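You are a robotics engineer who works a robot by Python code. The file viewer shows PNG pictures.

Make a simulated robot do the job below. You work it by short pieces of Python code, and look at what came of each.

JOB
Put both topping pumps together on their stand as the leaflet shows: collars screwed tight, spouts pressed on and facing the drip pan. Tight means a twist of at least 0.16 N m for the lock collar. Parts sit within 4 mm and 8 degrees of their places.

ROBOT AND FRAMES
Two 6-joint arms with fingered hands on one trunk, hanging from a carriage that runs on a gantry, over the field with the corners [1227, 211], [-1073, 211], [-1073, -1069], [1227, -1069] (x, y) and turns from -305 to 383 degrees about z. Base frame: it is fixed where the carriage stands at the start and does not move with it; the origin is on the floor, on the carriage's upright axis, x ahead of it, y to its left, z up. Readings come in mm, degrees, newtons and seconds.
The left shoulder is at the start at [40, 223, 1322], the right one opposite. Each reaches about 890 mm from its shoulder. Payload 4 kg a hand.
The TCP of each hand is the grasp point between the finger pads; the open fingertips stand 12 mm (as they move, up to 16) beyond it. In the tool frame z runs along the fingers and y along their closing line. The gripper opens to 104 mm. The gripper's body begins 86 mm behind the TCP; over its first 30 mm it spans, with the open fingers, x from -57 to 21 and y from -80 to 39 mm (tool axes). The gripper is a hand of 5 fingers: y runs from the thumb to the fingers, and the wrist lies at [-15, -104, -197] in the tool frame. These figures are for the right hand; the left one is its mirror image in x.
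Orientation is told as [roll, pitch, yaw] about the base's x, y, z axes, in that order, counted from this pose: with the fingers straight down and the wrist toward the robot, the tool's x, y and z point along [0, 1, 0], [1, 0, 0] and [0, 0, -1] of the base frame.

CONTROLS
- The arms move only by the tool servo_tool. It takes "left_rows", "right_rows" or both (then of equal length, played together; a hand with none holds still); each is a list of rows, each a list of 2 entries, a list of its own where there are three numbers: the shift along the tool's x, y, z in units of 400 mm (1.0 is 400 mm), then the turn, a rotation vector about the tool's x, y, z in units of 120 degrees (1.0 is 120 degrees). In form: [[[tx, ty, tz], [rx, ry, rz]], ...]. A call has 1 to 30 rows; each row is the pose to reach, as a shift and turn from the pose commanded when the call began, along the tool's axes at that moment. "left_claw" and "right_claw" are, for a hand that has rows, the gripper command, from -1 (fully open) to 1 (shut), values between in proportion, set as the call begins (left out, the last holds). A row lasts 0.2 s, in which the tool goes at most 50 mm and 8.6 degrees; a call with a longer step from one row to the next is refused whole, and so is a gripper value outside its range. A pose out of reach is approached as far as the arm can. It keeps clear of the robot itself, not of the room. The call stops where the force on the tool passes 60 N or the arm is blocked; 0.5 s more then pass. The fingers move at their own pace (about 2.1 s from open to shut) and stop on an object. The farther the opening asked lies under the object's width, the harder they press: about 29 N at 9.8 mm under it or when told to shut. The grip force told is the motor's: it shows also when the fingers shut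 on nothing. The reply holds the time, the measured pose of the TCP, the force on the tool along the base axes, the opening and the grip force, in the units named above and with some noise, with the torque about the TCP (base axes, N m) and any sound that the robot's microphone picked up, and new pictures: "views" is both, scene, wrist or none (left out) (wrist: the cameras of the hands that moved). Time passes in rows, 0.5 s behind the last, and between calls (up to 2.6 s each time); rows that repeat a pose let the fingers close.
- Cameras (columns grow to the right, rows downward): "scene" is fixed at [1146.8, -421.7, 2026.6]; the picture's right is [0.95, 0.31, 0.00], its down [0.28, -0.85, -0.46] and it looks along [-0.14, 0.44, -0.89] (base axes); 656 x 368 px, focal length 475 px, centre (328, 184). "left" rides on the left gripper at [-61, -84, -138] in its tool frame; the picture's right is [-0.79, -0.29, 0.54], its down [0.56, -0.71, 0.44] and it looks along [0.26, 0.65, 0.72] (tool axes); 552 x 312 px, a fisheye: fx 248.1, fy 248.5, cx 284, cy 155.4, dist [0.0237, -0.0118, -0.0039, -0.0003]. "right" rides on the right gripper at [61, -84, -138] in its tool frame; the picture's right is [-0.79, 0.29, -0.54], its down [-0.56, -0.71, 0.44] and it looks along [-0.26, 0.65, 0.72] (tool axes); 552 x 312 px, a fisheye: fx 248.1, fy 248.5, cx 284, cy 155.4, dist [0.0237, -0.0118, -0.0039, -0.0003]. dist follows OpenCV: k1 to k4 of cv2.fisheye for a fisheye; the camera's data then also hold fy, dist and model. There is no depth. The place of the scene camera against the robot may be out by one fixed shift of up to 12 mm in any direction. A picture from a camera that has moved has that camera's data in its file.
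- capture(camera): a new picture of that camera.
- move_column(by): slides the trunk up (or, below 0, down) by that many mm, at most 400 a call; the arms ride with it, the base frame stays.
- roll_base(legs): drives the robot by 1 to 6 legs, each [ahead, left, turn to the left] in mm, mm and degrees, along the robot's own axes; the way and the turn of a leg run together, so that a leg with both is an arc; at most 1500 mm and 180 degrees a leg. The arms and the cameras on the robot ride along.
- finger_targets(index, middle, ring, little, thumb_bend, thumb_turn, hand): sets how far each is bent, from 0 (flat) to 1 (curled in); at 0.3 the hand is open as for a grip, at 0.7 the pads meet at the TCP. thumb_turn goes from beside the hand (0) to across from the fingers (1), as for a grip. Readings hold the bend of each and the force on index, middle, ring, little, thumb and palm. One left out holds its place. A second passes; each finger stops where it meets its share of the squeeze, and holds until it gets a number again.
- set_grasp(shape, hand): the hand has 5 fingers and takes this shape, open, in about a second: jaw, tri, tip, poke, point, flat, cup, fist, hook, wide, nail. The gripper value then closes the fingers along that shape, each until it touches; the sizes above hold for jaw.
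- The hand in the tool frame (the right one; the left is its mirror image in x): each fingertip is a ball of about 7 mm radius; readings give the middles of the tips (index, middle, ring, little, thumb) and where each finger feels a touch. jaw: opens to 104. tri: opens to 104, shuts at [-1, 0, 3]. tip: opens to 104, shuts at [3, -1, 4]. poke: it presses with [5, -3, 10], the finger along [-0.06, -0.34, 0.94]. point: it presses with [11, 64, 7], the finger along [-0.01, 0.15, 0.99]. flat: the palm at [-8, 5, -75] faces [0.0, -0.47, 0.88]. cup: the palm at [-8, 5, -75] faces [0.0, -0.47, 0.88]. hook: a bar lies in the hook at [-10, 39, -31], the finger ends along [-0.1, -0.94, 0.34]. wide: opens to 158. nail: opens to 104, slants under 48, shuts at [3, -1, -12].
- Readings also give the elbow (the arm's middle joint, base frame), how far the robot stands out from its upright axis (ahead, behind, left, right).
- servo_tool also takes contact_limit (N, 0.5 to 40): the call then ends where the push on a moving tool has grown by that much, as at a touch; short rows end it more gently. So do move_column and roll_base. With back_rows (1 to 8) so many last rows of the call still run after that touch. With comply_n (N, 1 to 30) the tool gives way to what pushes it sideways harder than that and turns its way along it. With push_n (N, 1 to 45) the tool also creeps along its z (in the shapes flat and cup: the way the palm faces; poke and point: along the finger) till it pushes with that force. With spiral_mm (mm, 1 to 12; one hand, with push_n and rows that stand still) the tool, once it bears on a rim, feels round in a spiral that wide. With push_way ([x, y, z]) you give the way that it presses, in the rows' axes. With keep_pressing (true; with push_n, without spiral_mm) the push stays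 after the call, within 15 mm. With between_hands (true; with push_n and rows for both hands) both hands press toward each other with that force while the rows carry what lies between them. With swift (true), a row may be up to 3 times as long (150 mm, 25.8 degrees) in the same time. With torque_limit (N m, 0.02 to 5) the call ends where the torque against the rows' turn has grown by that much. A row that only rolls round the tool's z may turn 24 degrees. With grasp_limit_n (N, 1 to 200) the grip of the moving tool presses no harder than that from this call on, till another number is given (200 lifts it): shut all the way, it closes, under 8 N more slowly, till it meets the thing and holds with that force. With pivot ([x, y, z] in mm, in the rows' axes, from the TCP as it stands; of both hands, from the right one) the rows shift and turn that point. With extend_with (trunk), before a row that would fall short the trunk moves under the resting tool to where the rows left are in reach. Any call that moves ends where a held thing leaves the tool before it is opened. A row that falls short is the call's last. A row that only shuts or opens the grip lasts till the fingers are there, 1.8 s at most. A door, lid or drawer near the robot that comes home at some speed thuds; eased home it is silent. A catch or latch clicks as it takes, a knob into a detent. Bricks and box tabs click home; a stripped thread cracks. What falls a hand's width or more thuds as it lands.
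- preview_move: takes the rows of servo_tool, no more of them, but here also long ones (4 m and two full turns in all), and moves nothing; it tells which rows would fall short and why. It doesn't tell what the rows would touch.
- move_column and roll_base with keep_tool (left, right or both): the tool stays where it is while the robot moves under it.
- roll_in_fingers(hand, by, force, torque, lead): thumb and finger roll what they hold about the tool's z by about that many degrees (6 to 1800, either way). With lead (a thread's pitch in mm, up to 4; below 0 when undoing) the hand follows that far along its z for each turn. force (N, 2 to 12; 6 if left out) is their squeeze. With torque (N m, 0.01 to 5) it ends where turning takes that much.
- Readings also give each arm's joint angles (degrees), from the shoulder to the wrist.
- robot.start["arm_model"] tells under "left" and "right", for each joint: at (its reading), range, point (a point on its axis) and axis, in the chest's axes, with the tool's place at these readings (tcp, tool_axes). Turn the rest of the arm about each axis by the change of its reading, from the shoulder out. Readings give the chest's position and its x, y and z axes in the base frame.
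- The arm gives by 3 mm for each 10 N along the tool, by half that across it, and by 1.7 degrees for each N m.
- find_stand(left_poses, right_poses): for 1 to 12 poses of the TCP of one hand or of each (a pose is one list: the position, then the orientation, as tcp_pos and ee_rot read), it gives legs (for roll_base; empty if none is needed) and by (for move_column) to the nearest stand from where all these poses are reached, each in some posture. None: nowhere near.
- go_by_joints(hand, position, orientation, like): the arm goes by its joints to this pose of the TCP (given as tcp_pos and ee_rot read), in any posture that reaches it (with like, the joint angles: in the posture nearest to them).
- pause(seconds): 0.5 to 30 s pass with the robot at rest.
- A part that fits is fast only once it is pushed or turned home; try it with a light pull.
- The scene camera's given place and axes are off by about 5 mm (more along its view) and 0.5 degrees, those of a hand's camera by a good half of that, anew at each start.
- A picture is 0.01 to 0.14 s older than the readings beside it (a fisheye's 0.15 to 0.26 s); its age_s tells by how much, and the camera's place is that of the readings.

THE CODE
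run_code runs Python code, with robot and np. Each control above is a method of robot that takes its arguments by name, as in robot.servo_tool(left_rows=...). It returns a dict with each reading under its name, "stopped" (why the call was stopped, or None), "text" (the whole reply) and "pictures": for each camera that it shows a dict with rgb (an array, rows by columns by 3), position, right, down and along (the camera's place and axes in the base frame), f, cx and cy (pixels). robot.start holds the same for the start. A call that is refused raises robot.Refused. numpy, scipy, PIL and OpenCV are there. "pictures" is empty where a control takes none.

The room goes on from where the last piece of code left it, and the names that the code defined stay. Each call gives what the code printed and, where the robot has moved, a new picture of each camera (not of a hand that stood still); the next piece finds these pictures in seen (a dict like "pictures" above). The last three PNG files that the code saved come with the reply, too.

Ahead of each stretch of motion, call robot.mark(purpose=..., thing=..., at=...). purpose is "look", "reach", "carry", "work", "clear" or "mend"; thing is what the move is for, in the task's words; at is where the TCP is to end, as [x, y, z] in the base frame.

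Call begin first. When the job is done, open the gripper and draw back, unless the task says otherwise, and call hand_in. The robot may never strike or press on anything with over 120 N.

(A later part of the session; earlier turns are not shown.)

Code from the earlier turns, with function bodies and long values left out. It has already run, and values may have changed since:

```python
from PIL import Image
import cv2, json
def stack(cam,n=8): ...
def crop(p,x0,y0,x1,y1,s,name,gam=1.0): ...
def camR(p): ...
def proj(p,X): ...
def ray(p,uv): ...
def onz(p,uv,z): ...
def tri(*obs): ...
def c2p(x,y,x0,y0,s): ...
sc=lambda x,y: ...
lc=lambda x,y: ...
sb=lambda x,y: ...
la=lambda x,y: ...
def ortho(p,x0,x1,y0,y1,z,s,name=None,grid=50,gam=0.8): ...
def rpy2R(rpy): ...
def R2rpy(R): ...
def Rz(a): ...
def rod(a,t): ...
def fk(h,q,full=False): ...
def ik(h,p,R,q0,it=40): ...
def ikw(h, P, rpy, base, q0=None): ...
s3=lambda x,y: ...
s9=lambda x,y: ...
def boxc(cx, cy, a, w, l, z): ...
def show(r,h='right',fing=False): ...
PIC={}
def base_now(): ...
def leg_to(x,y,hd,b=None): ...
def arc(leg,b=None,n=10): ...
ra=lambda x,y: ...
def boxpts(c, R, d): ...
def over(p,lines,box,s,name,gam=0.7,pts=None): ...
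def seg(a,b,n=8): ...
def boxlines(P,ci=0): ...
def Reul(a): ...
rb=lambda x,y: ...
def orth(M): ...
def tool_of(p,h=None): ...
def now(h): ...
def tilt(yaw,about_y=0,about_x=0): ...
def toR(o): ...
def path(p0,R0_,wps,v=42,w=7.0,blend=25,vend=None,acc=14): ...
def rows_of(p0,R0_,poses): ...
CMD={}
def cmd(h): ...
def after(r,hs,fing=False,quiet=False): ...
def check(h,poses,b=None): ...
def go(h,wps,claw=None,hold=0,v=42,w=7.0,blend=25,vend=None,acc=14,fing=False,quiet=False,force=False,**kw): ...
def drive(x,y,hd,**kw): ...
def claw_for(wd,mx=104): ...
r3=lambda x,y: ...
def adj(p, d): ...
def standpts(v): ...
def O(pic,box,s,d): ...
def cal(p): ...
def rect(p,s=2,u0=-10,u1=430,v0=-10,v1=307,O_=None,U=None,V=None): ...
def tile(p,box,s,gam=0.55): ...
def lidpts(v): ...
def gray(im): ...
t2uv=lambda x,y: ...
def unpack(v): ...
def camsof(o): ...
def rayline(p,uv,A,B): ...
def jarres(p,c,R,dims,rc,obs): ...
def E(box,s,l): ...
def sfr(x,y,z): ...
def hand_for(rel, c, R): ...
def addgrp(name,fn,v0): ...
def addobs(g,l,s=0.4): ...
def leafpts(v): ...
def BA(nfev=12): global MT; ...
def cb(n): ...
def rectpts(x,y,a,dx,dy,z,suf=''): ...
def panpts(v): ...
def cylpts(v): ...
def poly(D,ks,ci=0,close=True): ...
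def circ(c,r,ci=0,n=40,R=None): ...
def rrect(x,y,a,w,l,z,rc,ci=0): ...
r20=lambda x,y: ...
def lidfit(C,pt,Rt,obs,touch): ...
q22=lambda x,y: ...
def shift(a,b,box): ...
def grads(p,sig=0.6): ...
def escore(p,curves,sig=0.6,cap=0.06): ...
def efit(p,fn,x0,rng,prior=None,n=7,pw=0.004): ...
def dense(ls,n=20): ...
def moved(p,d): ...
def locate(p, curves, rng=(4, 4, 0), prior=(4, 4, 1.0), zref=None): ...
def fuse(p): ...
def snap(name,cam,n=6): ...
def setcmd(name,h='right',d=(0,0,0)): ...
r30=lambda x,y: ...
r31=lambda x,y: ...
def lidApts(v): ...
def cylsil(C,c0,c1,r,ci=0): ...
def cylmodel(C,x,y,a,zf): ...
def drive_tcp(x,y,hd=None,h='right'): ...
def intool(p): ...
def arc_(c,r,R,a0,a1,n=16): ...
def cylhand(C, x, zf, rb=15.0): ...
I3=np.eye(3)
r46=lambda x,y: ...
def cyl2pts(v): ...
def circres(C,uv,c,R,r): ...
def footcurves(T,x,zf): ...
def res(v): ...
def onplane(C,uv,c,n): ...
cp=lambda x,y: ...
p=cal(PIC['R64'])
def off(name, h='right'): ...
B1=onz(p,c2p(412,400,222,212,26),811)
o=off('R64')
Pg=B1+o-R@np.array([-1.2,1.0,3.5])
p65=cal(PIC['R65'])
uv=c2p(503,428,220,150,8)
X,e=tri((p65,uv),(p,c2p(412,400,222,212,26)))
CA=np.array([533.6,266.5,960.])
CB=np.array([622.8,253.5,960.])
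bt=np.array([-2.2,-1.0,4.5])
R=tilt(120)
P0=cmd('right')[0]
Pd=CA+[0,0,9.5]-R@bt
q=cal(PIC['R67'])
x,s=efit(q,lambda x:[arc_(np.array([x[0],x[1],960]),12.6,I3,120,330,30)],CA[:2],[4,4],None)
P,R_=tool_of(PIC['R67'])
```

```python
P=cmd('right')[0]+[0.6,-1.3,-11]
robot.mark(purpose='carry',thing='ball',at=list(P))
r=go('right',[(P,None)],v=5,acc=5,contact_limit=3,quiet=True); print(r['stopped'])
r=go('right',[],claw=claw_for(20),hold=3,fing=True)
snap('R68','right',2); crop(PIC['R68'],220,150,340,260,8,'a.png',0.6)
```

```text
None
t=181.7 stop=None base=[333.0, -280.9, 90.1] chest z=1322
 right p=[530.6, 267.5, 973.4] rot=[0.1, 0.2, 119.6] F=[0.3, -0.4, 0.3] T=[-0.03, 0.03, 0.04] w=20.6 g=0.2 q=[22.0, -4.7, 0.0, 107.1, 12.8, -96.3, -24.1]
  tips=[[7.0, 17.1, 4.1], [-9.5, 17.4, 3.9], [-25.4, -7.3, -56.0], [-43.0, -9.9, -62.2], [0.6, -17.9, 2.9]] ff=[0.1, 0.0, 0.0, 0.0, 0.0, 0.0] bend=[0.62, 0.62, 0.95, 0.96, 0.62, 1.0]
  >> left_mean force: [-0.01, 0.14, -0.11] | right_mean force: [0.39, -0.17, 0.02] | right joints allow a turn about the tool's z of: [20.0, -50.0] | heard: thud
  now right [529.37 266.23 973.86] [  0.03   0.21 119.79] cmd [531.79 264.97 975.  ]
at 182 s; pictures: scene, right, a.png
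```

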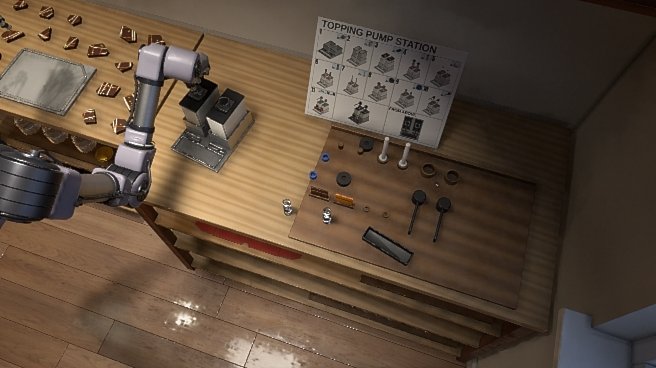

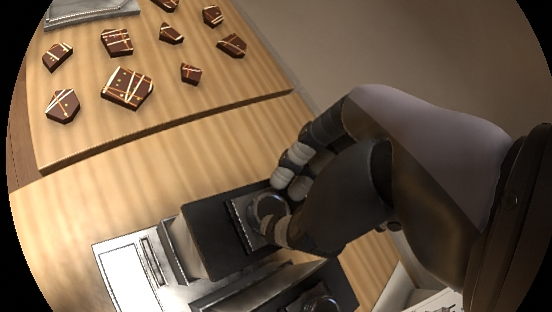

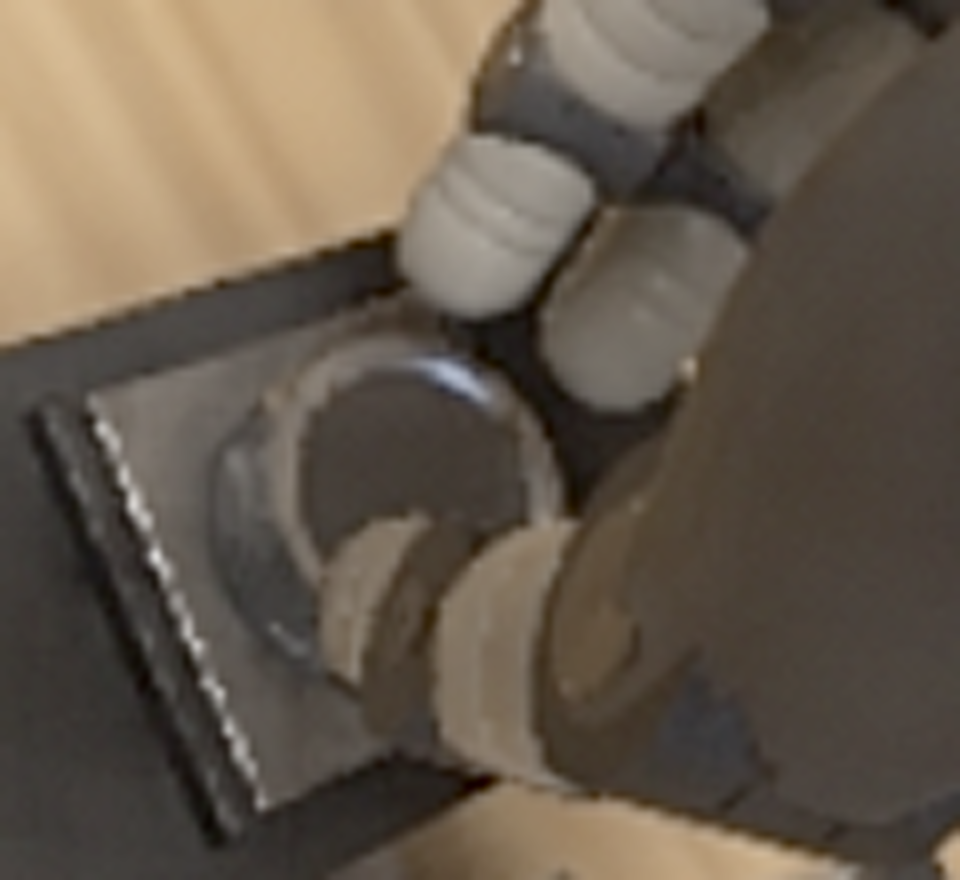

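```python
for k in sorted([k for k in PIC if k[0] in 'RL'],key=lambda k:(k[0],int(k[1:]))):
    P,R=tool_of(PIC[k])
    if P[0]>700 or k[0]=='L': print(k,np.round(P),np.round(R2rpy(R)))
```

```text
L0 [ 467.  359. 1043.] [-0. -0.  0.]
L1 [ 546.  186. 1043.] [-0.  0. 46.]
L2 [ 673.  123. 1044.] [-0. -0. 91.]
L10 [ 642.   73. 1043.] [ -0.  -0. 101.]
L16 [ 582. -132. 1042.] [ -0.   0. 101.]
L50 [ 454.  357. 1043.] [-0. -0. 85.]
R1 [1192. -272. 1037.] [-0. -0. 46.]
R2 [1454.  263. 1037.] [-0.  0. 91.]
R3 [1532.  253.  959.] [-10.  -0. 104.]
R4 [1541.  254.  904.] [-10.  -0. 105.]
R5 [1399.  192. 1064.] [-17.  -0. 160.]
R10 [1367.  263. 1010.] [-10.  -0. 179.]
R11 [1370.  256.  909.] [-10.  -0. 180.]
R12 [1372.  238. 1049.] [-10.   0. 171.]
R16 [1301.    3.  983.] [ -0.   0. 178.]
R17 [1312.    3.  849.] [ -0.  -0. 178.]
R18 [1312.    1.  829.] [ -0.   0. 178.]
R19 [1231.  100.  985.] [ 0.  0. 91.]
R25 [1399.  131.  999.] [ 0.  0. 87.]
R26 [1410.  138.  838.] [-0. -1. 87.]
R27 [1411.  135.  825.] [-0. -1. 87.]
R28 [1411.  136.  833.] [-0. -1. 87.]
R29 [1412.  137.  976.] [ 0. -1. 80.]
R35 [1351.  107. 1004.] [ 0.  0. 87.]
R36 [1347.  108.  949.] [ 0.  0. 88.]
R37 [1347.  108.  948.] [ 0.  0. 88.]
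R38 [1335.  151. 1098.] [-0. -0. 97.]
R50 [1270.  377. 1010.] [ 0. -0. 85.]
R51 [1272.  386.  936.] [ 0.  0. 76.]
R52 [1272.  385.  936.] [ 0. -0. 76.]
R53 [1248.  364. 1097.] [ -0.  -6. 109.]
R64 [826. 301. 885.] [  0.  -0. 110.]
R65 [825. 297. 812.] [ -0.  -0. 110.]
R66 [824. 296. 814.] [ -0.  -0. 110.]
at 182 s; pictures: none, as the robot has not moved
```

```python
ims=[ortho(cal(PIC[k]),1050,1340,80,370,822,2.0,None,50,0.7) for k in ['R2','R5','R10','R12','R19','R38']]
Image.fromarray(np.vstack([np.hstack(ims[:3]),np.hstack(ims[3:])])).save('a.png')
Image.fromarray(np.vstack([np.hstack([PIC[k]['rgb'] for k in ks]) for ks in (['R19','R38'],['R11','R12'],['R50','R53'])])).save('b.png')
```

```text
at 182 s; pictures: a.png, b.png
```

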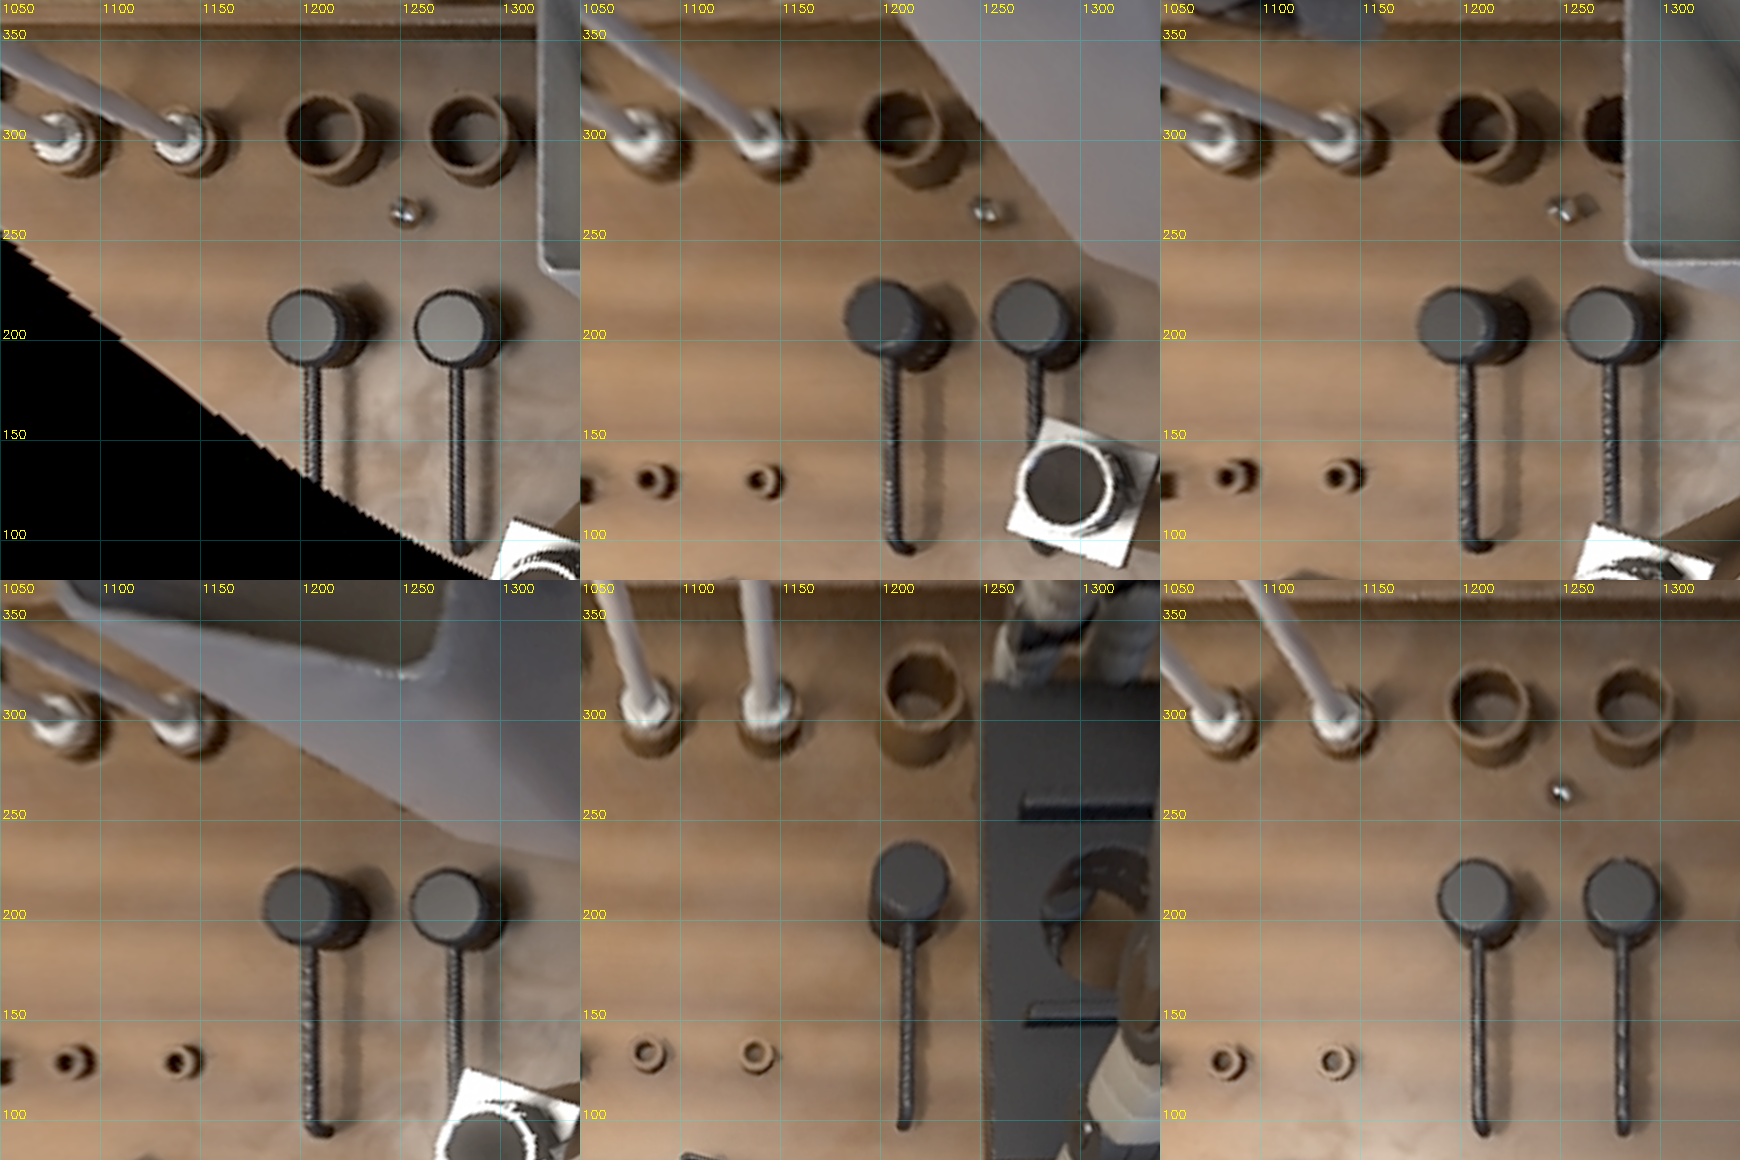

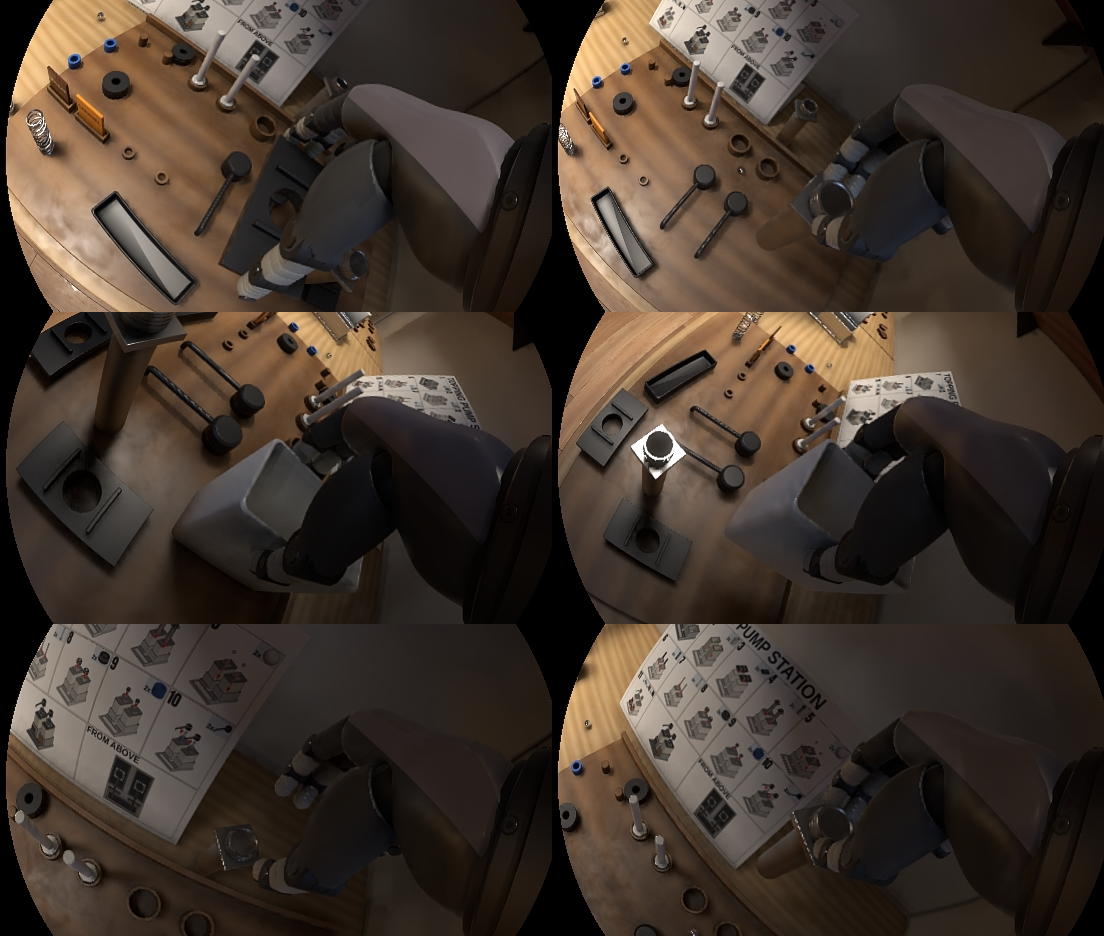

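```python
P=cmd('right')[0]
robot.mark(purpose='reach',thing='ball',at=[1252,264,826])
r=go('right',[(P+[5,0,35],None),((745,262,1025),[0,0,86])],quiet=True)
r=robot.set_grasp(shape='tip',hand='right'); show(r,fing=True)
r=drive(835,-285,88)
r=go('right',[((1252,262,900),[0,0,78])],claw=claw_for(28),hold=3,fing=True)
snap('R69','right',6); crop(PIC['R69'],130,120,370,312,4,'a.png',0.55)
```

```text
t=184.8 stop=None base=[333.0, -280.9, 90.1] chest z=1322
 right p=[744.2, 262.9, 1024.1] rot=[0.1, 0.3, 86.0] F=[0.1, -0.6, -0.1] T=[-0.02, -0.01, 0.0] w=97.3 g=0.2 q=[20.1, 29.1, 0.0, 109.3, 25.5, -90.8, 12.4]
  tips=[[10.6, 55.2, 4.5], [-9.9, -3.3, -45.8], [-25.4, -7.3, -56.0], [-43.0, -9.9, -62.2], [0.6, -59.0, 2.1]] ff=[0.0, 0.0, 0.0, 0.1, 0.0, 0.1] bend=[0.32, 0.91, 0.95, 0.96, 0.33, 0.98]
t=188.2 stop=None base=[830.0, -289.3, 87.4] chest z=1323
 right p=[1264.4, 239.2, 1024.3] rot=[0.0, 0.3, 83.7] F=[0.2, -0.8, 0.5] T=[-0.03, 0.01, 0.0] w=97.4 g=0.0 q=[20.2, 29.1, 0.0, 109.2, 25.5, -90.7, 12.4]
t=190.7 stop=None base=[830.4, -289.3, 87.4] chest z=1323
 right p=[1253.0, 261.2, 901.4] rot=[0.1, 0.1, 78.0] F=[0.3, 0.6, 0.7] T=[0.0, -0.01, -0.04] w=27.3 g=0.0 q=[16.3, 17.7, 0.0, 93.4, 11.6, -73.1, 10.3]
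  tips=[[7.1, 18.7, 4.5], [-10.3, -3.3, -47.9], [-25.4, -7.3, -56.0], [-43.0, -9.9, -62.2], [0.1, -21.2, 2.5]] ff=[0.0, 0.0, 0.0, 0.0, 0.0, 0.1] bend=[0.61, 0.93, 0.95, 0.96, 0.59, 1.0]
  >> left_mean force: [0.07, -0.19, -0.01] | right_mean force: [0.03, 0.23, -0.13] | right joints allow a turn about the tool's z of: [140.0, -110.0]
  now right [1252.17  261.66  900.05] [ 0.06  0.05 78.23] cmd [1252.  262.  900.]
at 191 s; pictures: scene, right, left, a.png
```

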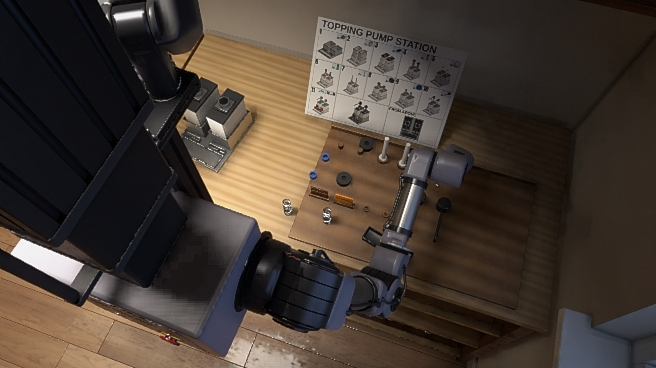

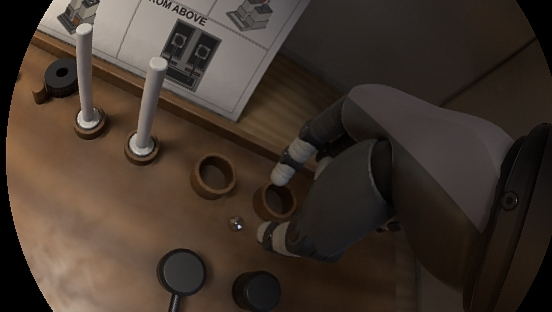

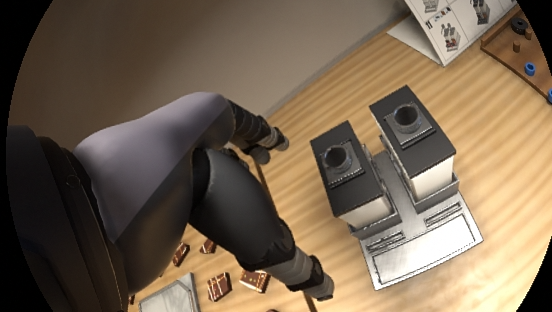

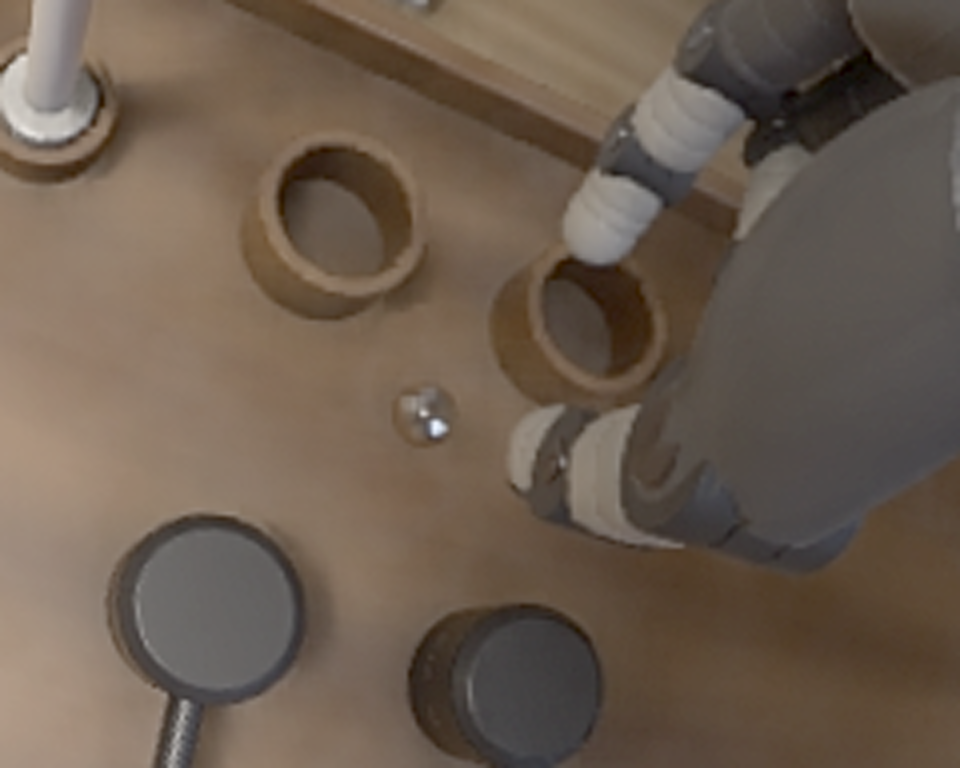

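```python
snap('L69','left',6)
p=cal(PIC['R69']); c4=lambda x,y:c2p(x,y,130,120,4)
B2=onz(p,c4(426,414),822); o=off('R69'); print(B2,o)
for c0 in [(1219,298),(1289,298)]:
    x,s=efit(p,lambda x:[circ([x[0],x[1],839],16.5)[0][0],circ([x[0],x[1],839],20.5)[0][0]],c0,[4,4],None); print('ring',x,s)
print('heads',onz(p,c4(213,607),848),onz(p,c4(533,688),848))
R=tilt(78); Pg=B2+o-R@np.array([3.3,-1.2,3.5]); print(Pg)
for nm,t in [('idx',(8,20,4)),('idx2',(9,31,-14)),('th',(0,-22,3)),('th2',(3,-40,-24))]: print(nm,Pg-o+R@np.array(t))
robot.mark(purpose='reach',thing='ball',at=list(Pg))
r=go('right',[(Pg+[0,0,50],R),(Pg+[0,0,32],R)],v=25,vend=6,quiet=True)
r=go('right',[(Pg+[0,0,4],R),(Pg+[0,0,-5],R)],v=5,acc=5,vend=2,contact_limit=2,fing=True)
snap('R70','right',6); crop(PIC['R70'],220,150,340,260,8,'a.png',0.5)
```

```text
[1251.66  264.22  822.  ] [-0.59  0.57 -0.73]
ring [1215.81  297.87] 0.44795260682899574
ring [1284.33  297.71] 0.3846023537226689
heads [1209.89  204.92  848.  ] [1277.11  204.38  848.  ]
[1254.55  265.28  824.77]
idx [1251.47  285.94  821.5 ]
idx2 [1252.78  296.9   839.5 ]
th [1250.56  243.19  822.5 ]
th2 [1243.89  226.21  849.5 ]
t=194.2 stop=stopped in row 9 (right hand): the force on the tool changed by as much as was asked; the commanded pose now lies on the row's line, as far along as the tool got base=[830.4, -289.3, 87.4] chest z=1323
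 right p=[1253.5, 267.5, 824.1] rot=[0.1, 0.1, 78.0] F=[0.6, -0.4, 1.4] T=[-0.01, 0.02, -0.02] w=28.8 g=0.0 q=[15.7, 15.0, 0.0, 80.5, 9.9, -59.9, 7.9]
  tips=[[6.9, 19.9, 4.5], [-9.9, -3.0, -46.6], [-25.4, -7.3, -56.0], [-43.0, -9.9, -62.2], [0.1, -21.7, 3.7]] ff=[0.4, 0.0, 0.0, 0.0, 0.3, 0.0] bend=[0.6, 0.93, 0.95, 0.96, 0.59, 1.0]
  >> right_touch: [[10.5, 20.9, 12.3], -, -, -, -] | right joints allow a turn about the tool's z of: [110.0, -80.0] | stopped in row 9 (right hand): the force on the tool changed by as much as was asked; the commanded pose now lies on the row's line, as far along as the tool got
  now right [1254.71  265.67  824.6 ] [-0.04  0.1  78.13] cmd None
at 194 s; pictures: scene, right, a.png
```

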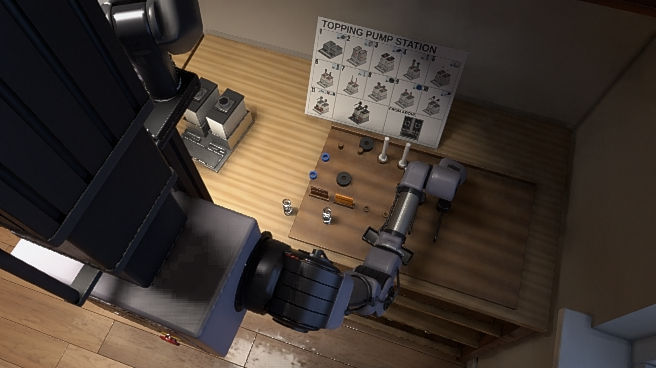

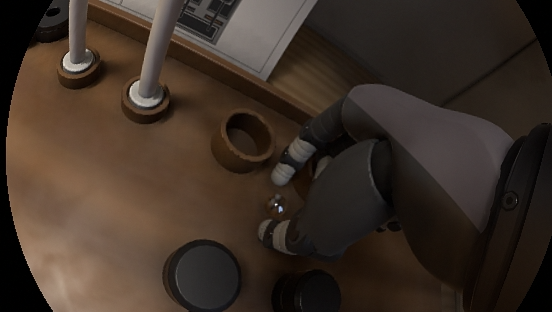

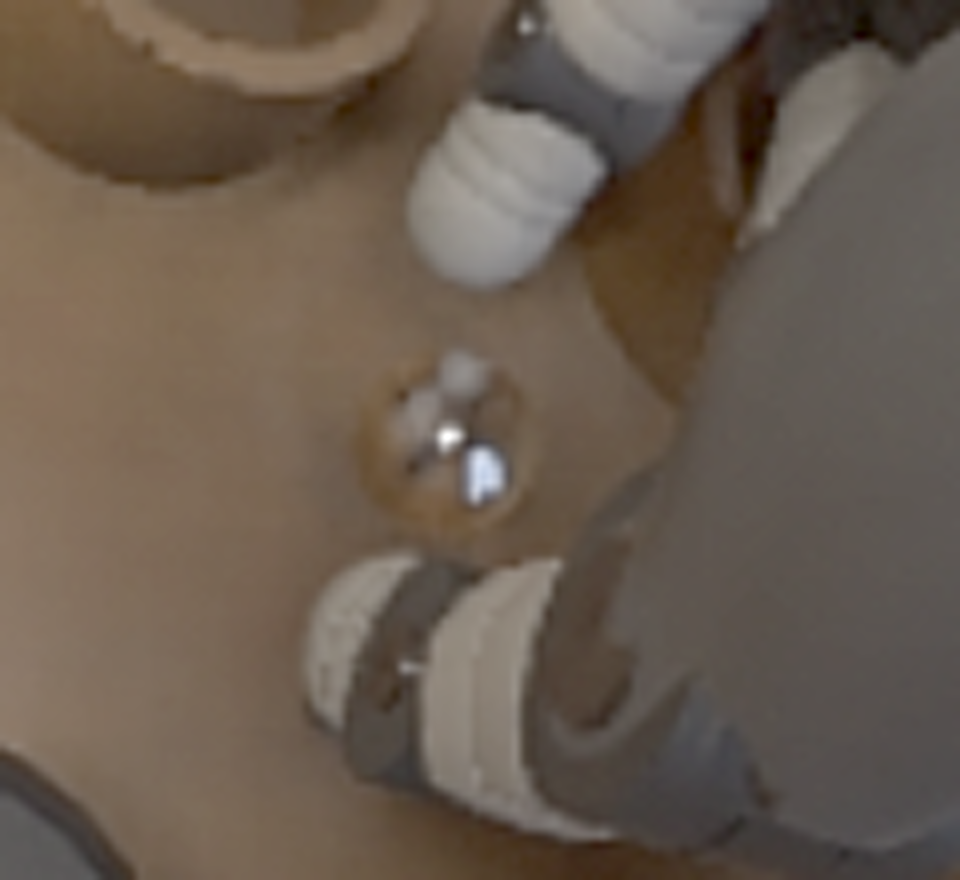

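```python
Ct=intool(PIC['R70']); uv=c2p(446,441,220,150,8); d=ray(Ct,uv)
for z in (3.5,4.3,5): print(Ct['position']+d*(z-Ct['position'][2])/d[2])
for t in ([6.9,19.9,4.5],[0.1,-21.7,3.7]): print((proj(Ct,np.array([t]))[0]-[220,150]+0.5)*8)
X=Ct['position']+d*(4.0-Ct['position'][2])/d[2]
P,R=tool_of(PIC['R70']); CMD['right']=(P.copy(),R.copy())
dx=np.array([X[0]-3.4,X[1]+1.0,-0.6]); print(dx)
if abs(dx[0])<3:
    dx[:2]*= (np.abs(dx[:2])>0.7)
    robot.mark(purpose='reach',thing='ball',at=list(P+R@dx))
    r=go('right',[(P+R@dx,R)],claw=1,hold=6,grasp_limit_n=5,fing=True)
    snap('R71','right',3); crop(PIC['R71'],220,150,340,260,8,'a.png',0.5)
```

```text
[ 1.84 -1.69  3.5 ]
[ 1.51 -1.22  4.3 ]
[ 1.22 -0.8   5.  ]
[469.52 224.83]
[386.86 651.41]
[-1.77 -0.4  -0.6 ]
t=196.1 stop=None base=[830.4, -289.3, 87.4] chest z=1323
 right p=[1257.1, 265.3, 826.1] rot=[0.0, 0.1, 78.0] F=[1.0, -0.2, -0.2] T=[-0.03, -0.02, 0.0] w=10.5 g=5.6 q=[15.6, 15.3, 0.0, 80.8, 10.1, -60.1, 7.9]
  tips=[[7.2, 12.7, 4.6], [-10.0, -3.7, -54.2], [-27.0, -7.2, -61.9], [-42.0, -8.5, -67.8], [-1.4, -13.2, 2.8]] ff=[4.8, 0.1, 0.0, 0.0, 4.7, 0.1] bend=[0.65, 0.97, 1.0, 1.0, 0.66, 1.0]
  >> left_mean force: [0.02, -0.05, 0.01] | right_mean force: [-0.09, -0.23, 0.13] | right_touch: [[6.0, 8.3, 5.5], -, -, -, [0.6, -7.3, 3.2]] | right joints allow a turn about the tool's z of: [110.0, -80.0]
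  now right [1256.8   266.13  825.96] [ 0.1   0.03 78.15] cmd [1255.84  266.22  824.95]
at 196 s; pictures: scene, right, a.png
```

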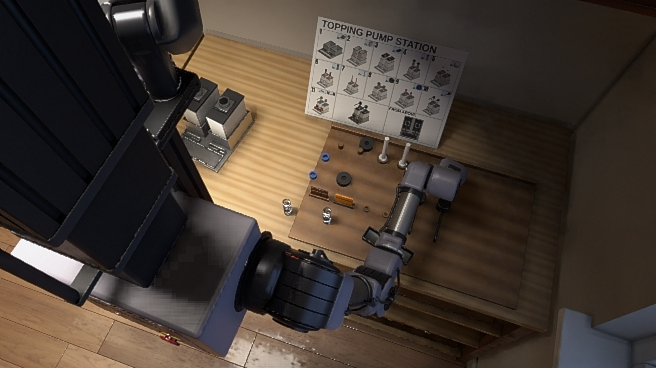

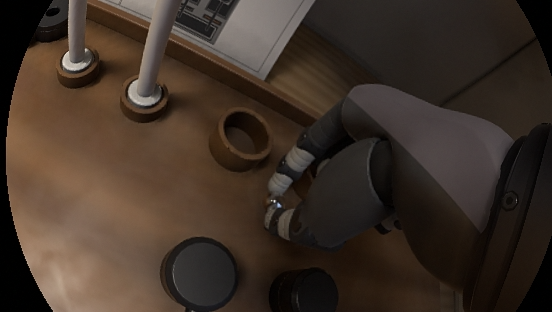

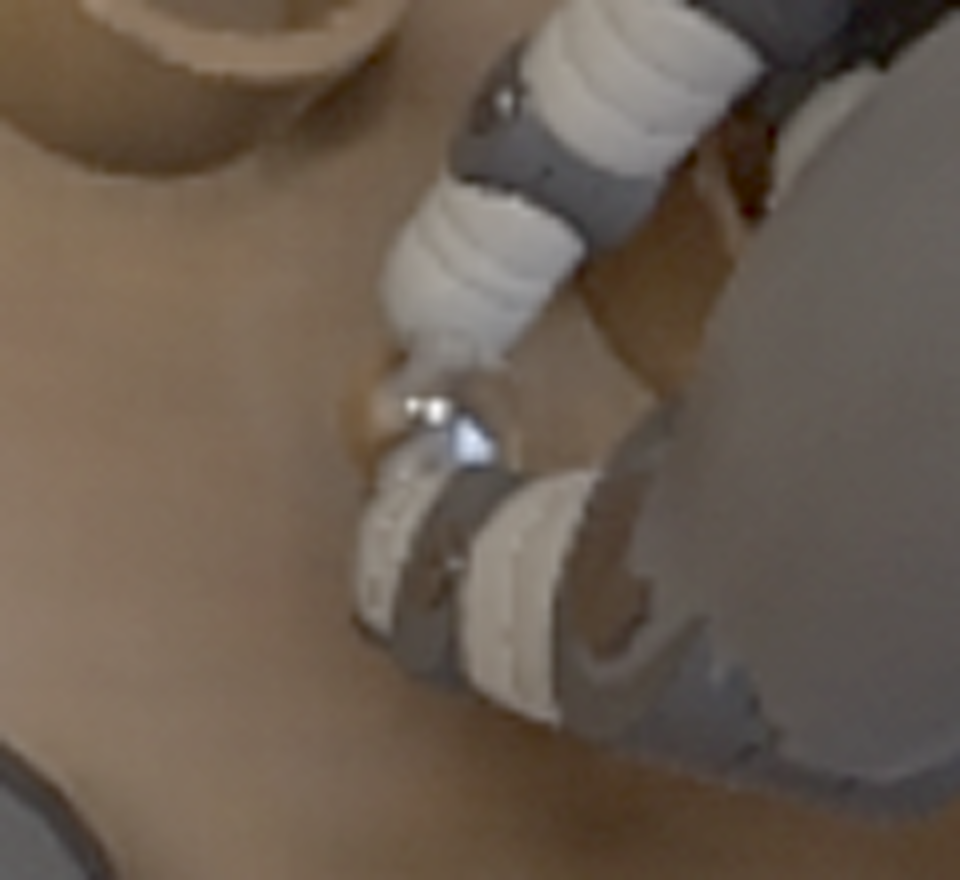

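```python
Ct=intool(PIC['R71']); d=ray(Ct,c2p(432,420,220,150,8)); X=Ct['position']+d*(4.6-Ct['position'][2])/d[2]; print(X)
bt=np.array([3.5,0.3,4.5]); P=cmd('right')[0]; R=tilt(105); Pd=CB+[0,0,8.5]-R@bt
robot.mark(purpose='carry',thing='ball',at=list(Pd))
r=go('right',[(P+[0,0,45],None),(P+[-10,-5,175],[0,0,100])],acc=8,fing=True)
if r['right_gripper_width']>7:
    r=drive_tcp(650,250,91)
    r=go('right',[(Pd+[0,0,14],R)],hold=1,fing=True,vend=6)
    snap('R72','right',4); q=cal(PIC['R72'])
    x,s=efit(q,lambda x:[arc_(np.array([x[0],x[1],959]),12.6,I3,110,320,30)],CB[:2],[4,4],None); print(x,s)
    P,R_=tool_of(PIC['R72']); print(P+R_@bt)
    over(q,circ([x[0],x[1],959],12.6)+circ([x[0],x[1],959],15.3,1),(220,150,340,260),8,'a.png',0.7)
```

```text
[3.32 0.02 4.6 ]
t=198.6 stop=None base=[830.4, -289.3, 87.4] chest z=1323
 right p=[1245.6, 259.9, 1000.1] rot=[-0.1, -0.1, 99.8] F=[0.5, -0.2, 0.3] T=[-0.01, 0.0, 0.01] w=10.8 g=5.1 q=[22.4, 27.5, 0.0, 102.8, 33.9, -86.5, -4.6]
  tips=[[7.2, 12.7, 4.6], [-9.7, -2.7, -57.1], [-26.6, -4.5, -63.8], [-42.7, -8.4, -69.4], [0.4, -12.8, 2.8]] ff=[5.2, 0.1, 0.0, 0.1, 5.3, 0.0] bend=[0.66, 1.0, 1.0, 1.0, 0.66, 1.0]
  >> right_touch: [[5.3, 8.0, 4.7], -, -, -, [2.1, -8.1, 3.9]] | right joints allow a turn about the tool's z of: [120.0, -70.0]
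  now right [1245.8   260.83  999.89] [-0.12 -0.18 99.87] cmd [1245.84  261.22  999.95]
t=202.1 stop=None base=[263.0, -318.3, 91.0] chest z=1322
 right p=[641.1, 250.1, 999.4] rot=[-0.1, -0.2, 103.3] F=[0.1, 0.7, -0.4] T=[-0.01, -0.01, 0.02] w=10.8 g=4.8 q=[22.5, 27.4, 0.0, 102.7, 33.9, -86.5, -4.6]
  >> right_touch: [[6.3, 7.4, 5.3], -, -, -, [2.5, -8.0, 3.4]]
t=202.9 stop=None base=[262.6, -318.4, 91.0] chest z=1322
 right p=[627.0, 253.8, 988.2] rot=[0.0, -0.2, 105.1] F=[0.4, 0.6, -0.8] T=[0.0, 0.03, 0.01] w=10.8 g=5.5 q=[22.2, 24.8, 0.0, 102.1, 32.4, -86.1, -6.9]
  tips=[[7.2, 12.7, 4.6], [-9.7, -2.7, -57.1], [-26.6, -4.5, -63.8], [-42.7, -8.4, -69.4], [0.4, -12.8, 2.8]] ff=[5.2, 0.0, 0.1, 0.1, 5.3, 0.0] bend=[0.66, 1.0, 1.0, 1.0, 0.66, 1.0]
  >> right_touch: [[5.4, 8.1, 4.7], -, -, -, [2.1, -8.1, 3.7]] | right joints allow a turn about the tool's z of: [120.0, -70.0]
  now right [627.47 252.46 988.13] [  0.    -0.16 105.17] cmd [626.26 254.12 987.  ]
[622.49 253.71] 0.46648285451161986
[623.77 252.52 983.67]
at 203 s; pictures: scene, right, left, a.png
```

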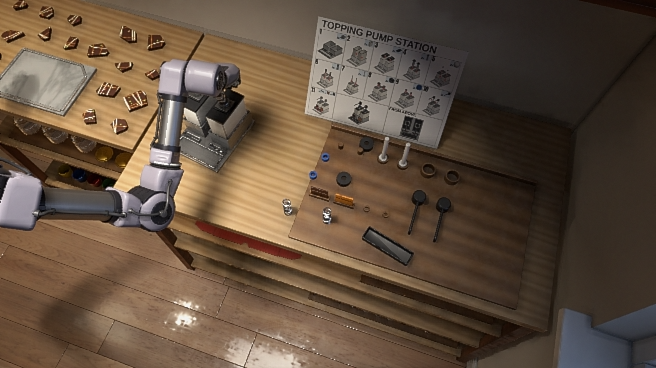

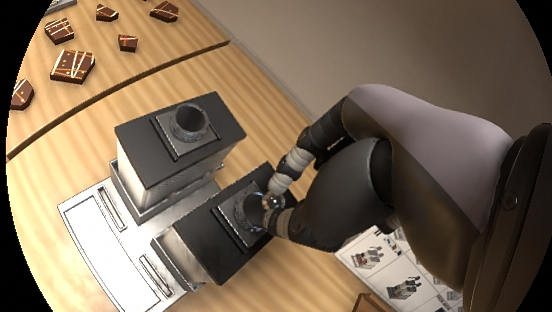

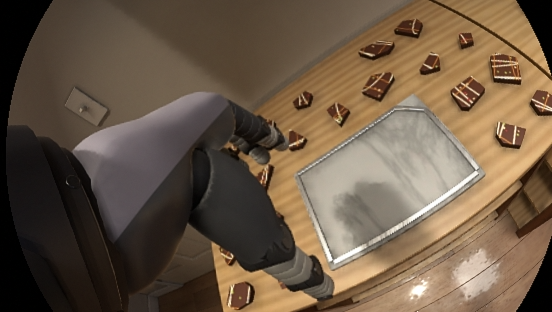

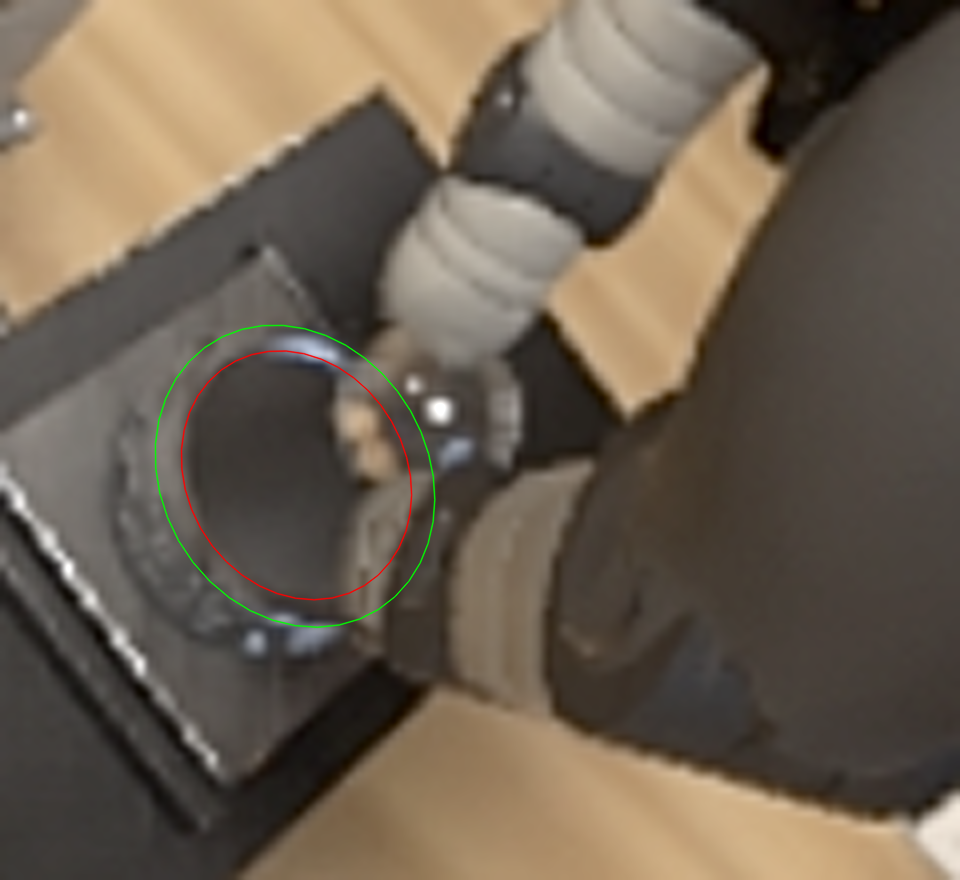

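```python
P=cmd('right')[0]+[-1.2,1.0,-15]
robot.mark(purpose='carry',thing='ball',at=list(P))
r=go('right',[(P,None)],v=5,acc=5,contact_limit=3,quiet=True); print(r['stopped'])
r=go('right',[],claw=claw_for(24),hold=3,fing=True)
snap('R73','right',2); crop(PIC['R73'],220,150,340,260,6,'a.png',0.6)
ims=[]
for k in ['R1','R19','R38','R12','L2','L10','S63']:
  for c in [(874,60,835),(987,64,847)]:
    p=cal(PIC[k]); uv=proj(p,np.array([c],float))[0]; H,W=p['rgb'].shape[:2]
    if 10<uv[0]<W-10 and 10<uv[1]<H-10:
        im=np.pad(p['rgb'],((40,40),(40,40),(0,0)))[int(uv[1])+8:int(uv[1])+72,int(uv[0])+8:int(uv[0])+72]
        im=cv2.resize((255*(im/255.)**0.7).astype(np.uint8),None,fx=6,fy=6,interpolation=cv2.INTER_CUBIC); cv2.putText(im,k+str(c[0]),(3,15),0,0.5,(0,255,255),1); ims.append(im)
while len(ims)%4: ims.append(ims[0]*0)
Image.fromarray(np.vstack([np.hstack(ims[i:i+4]) for i in range(0,len(ims),4)])).save('b.png')
```

```text
None
t=205.9 stop=None base=[262.6, -318.4, 91.0] chest z=1322
 right p=[625.5, 255.2, 973.2] rot=[0.0, -0.2, 105.1] F=[0.6, 0.2, 0.2] T=[-0.03, -0.02, 0.0] w=22.2 g=0.0 q=[21.3, 23.8, 0.0, 100.6, 31.6, -84.1, -8.0]
  tips=[[6.8, 18.0, 4.5], [-9.9, -4.6, -46.8], [-26.4, -6.9, -56.6], [-41.7, -10.4, -60.9], [-0.1, -20.4, 2.7]] ff=[0.0, 0.0, 0.2, 0.1, 0.0, 0.0] bend=[0.61, 0.93, 0.95, 0.96, 0.61, 1.0]
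  >> left_mean force: [0.27, 0.0, -0.06] | right_mean force: [0.23, 0.1, -0.03] | right joints allow a turn about the tool's z of: [120.0, -80.0] | heard: thud
  now right [626.   253.73 972.39] [ -0.02  -0.19 105.17] cmd [625.06 255.12 972.  ]
at 206 s; pictures: scene, right, a.png, b.png
```

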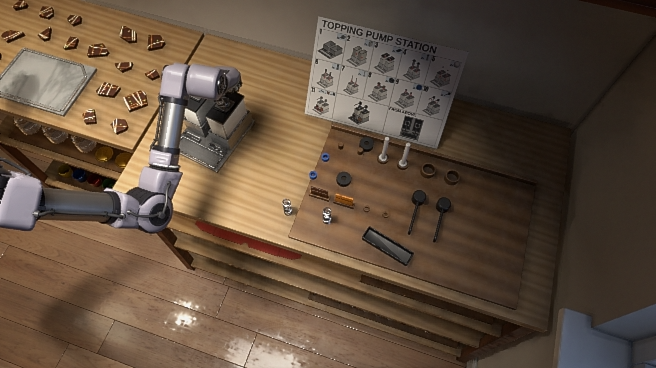

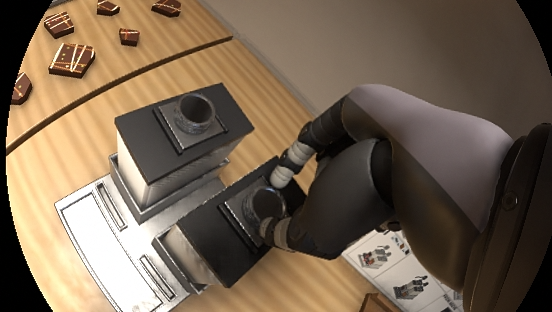

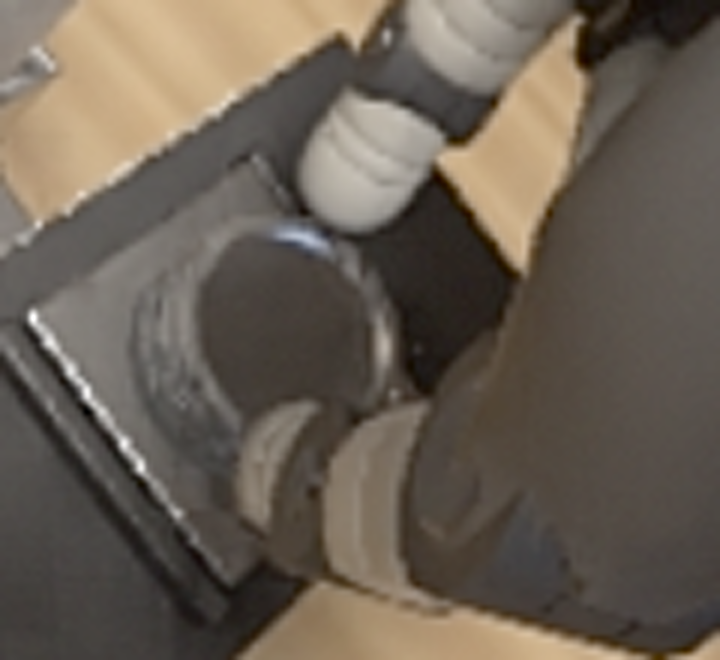

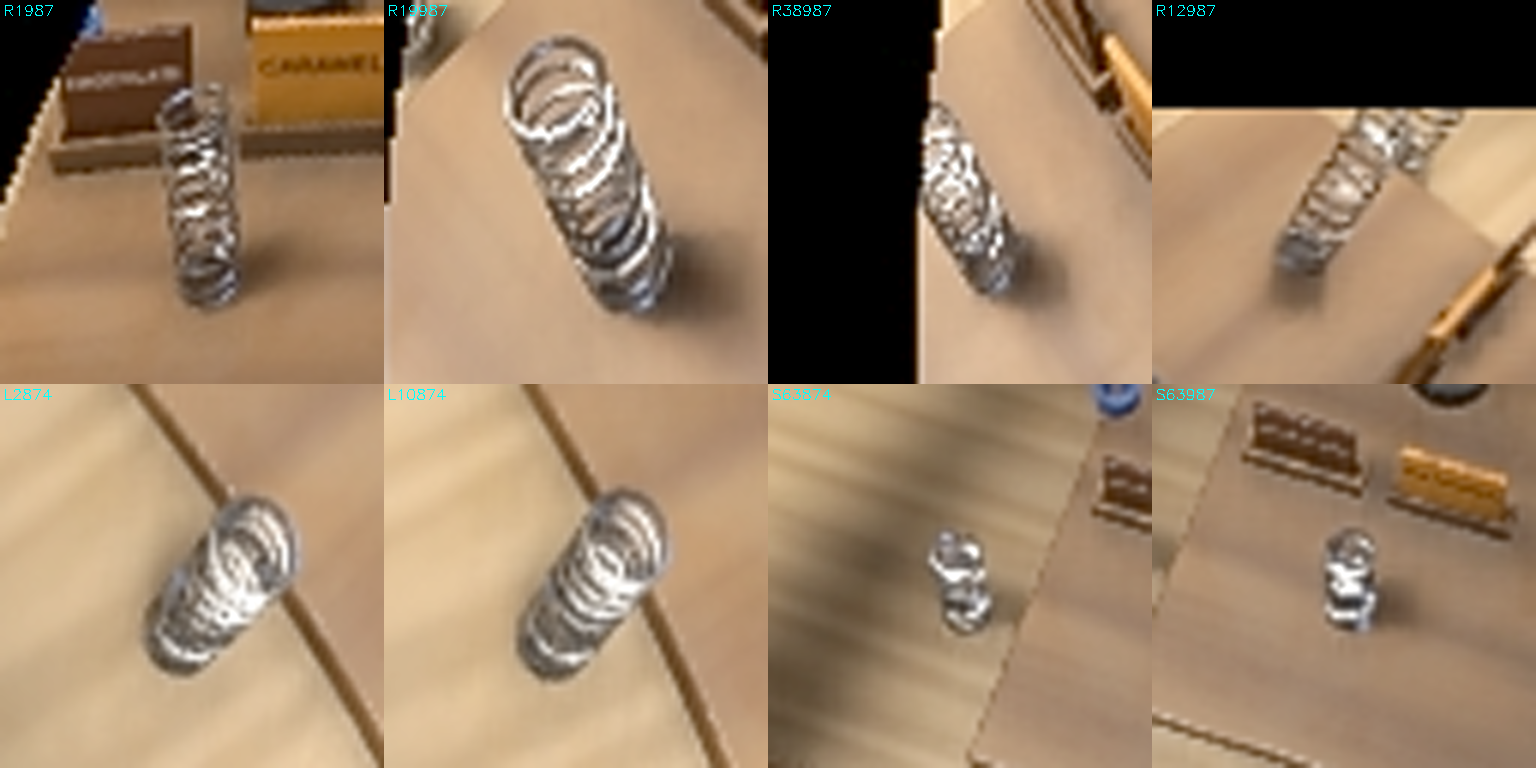

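```python
def tp(k,c,x,y):
    p=cal(PIC[k]); uv=proj(p,np.array([c],float))[0]; return (p,c2p(x,y,int(uv[0])-32,int(uv[1])-32,6))
c1=(874,60,835); c2=(987,64,847)
print('top2',tri(tp('R1',c2,190,108),tp('R19',c2,558-384,88),tp('S63',c2,1350-1152,552-384)))
print('bot2',tri(tp('R1',c2,210,288),tp('R19',c2,630-384,280),tp('S63',c2,1351-1152,610-384),tp('R12',c2,1303-1152,255)))
print('top1',tri(tp('L2',c1,256,546-384),tp('L10',c1,627-384,538-384),tp('S63',c1,956-768,556-384)))
print('bot1',tri(tp('L2',c1,182,635-384),tp('L10',c1,553-384,641-384),tp('S63',c1,968-768,612-384)))
p=cal(PIC['R19']); over(p,circ([987,64,890],11)+circ([987,64,812],11,1),(10,95,80,170),10,'a.png')
for base in [(480,-470,90,1322),(500,-420,90,1322),(420,-420,85,1322),(400,-400,80,1322),(300,-330,70,1322),(330,-350,80,1322),(380,-350,90,1322)]:
    o=[]
    for P,yaw in [((874,60,865),90),((987,64,877),90),((534,267,1030),110),((622,253,1030),110)]:
        q,e,m,pts=ikw('right',P,[0,0,yaw],base); o.append('%4.0f/%3.0f'%(e,m))
    print(np.round(base),o)
```

```text
top2 (array([986.79,  66.85, 878.14]), [0.6325290836935834, 2.3547965037027008, 2.8369541147700676])
bot2 (array([988.37,  63.31, 813.59]), [1.6890595212165114, 2.683354341695723, 0.32702168887499344, 2.0032878678353407])
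top1 (array([874.95,  56.3 , 869.71]), [0.7957252194119875, 0.9231487293297308, 0.4843556096076665])
bot1 (array([874.46,  55.96, 804.69]), [1.1218589671716608, 0.7239663301644682, 1.261634670248785])
[ 480 -470   90 1322] ['   0/ 44', '   0/ 54', '   0/  5', '   0/ 13']
[ 500 -420   90 1322] ['   0/ 36', '   0/ 45', '   9/  0', '   0/  8']
[ 420 -420   85 1322] ['   0/ 46', '   0/ 55', '   0/  3', '   0/ 13']
[ 400 -400   80 1322] ['   0/ 46', '   0/ 51', '  11/  0', '   0/  9']
[ 300 -330   70 1322] ['   0/ 46', '   0/ 49', '  27/  0', '   0/ 10']
[ 330 -350   80 1322] ['   0/ 49', '   0/ 56', '   0/  5', '   0/ 18']
[ 380 -350   90 1322] ['   0/ 36', '   0/ 44', '   0/ 10', '   0/ 18']
at 206 s; pictures: a.png
```

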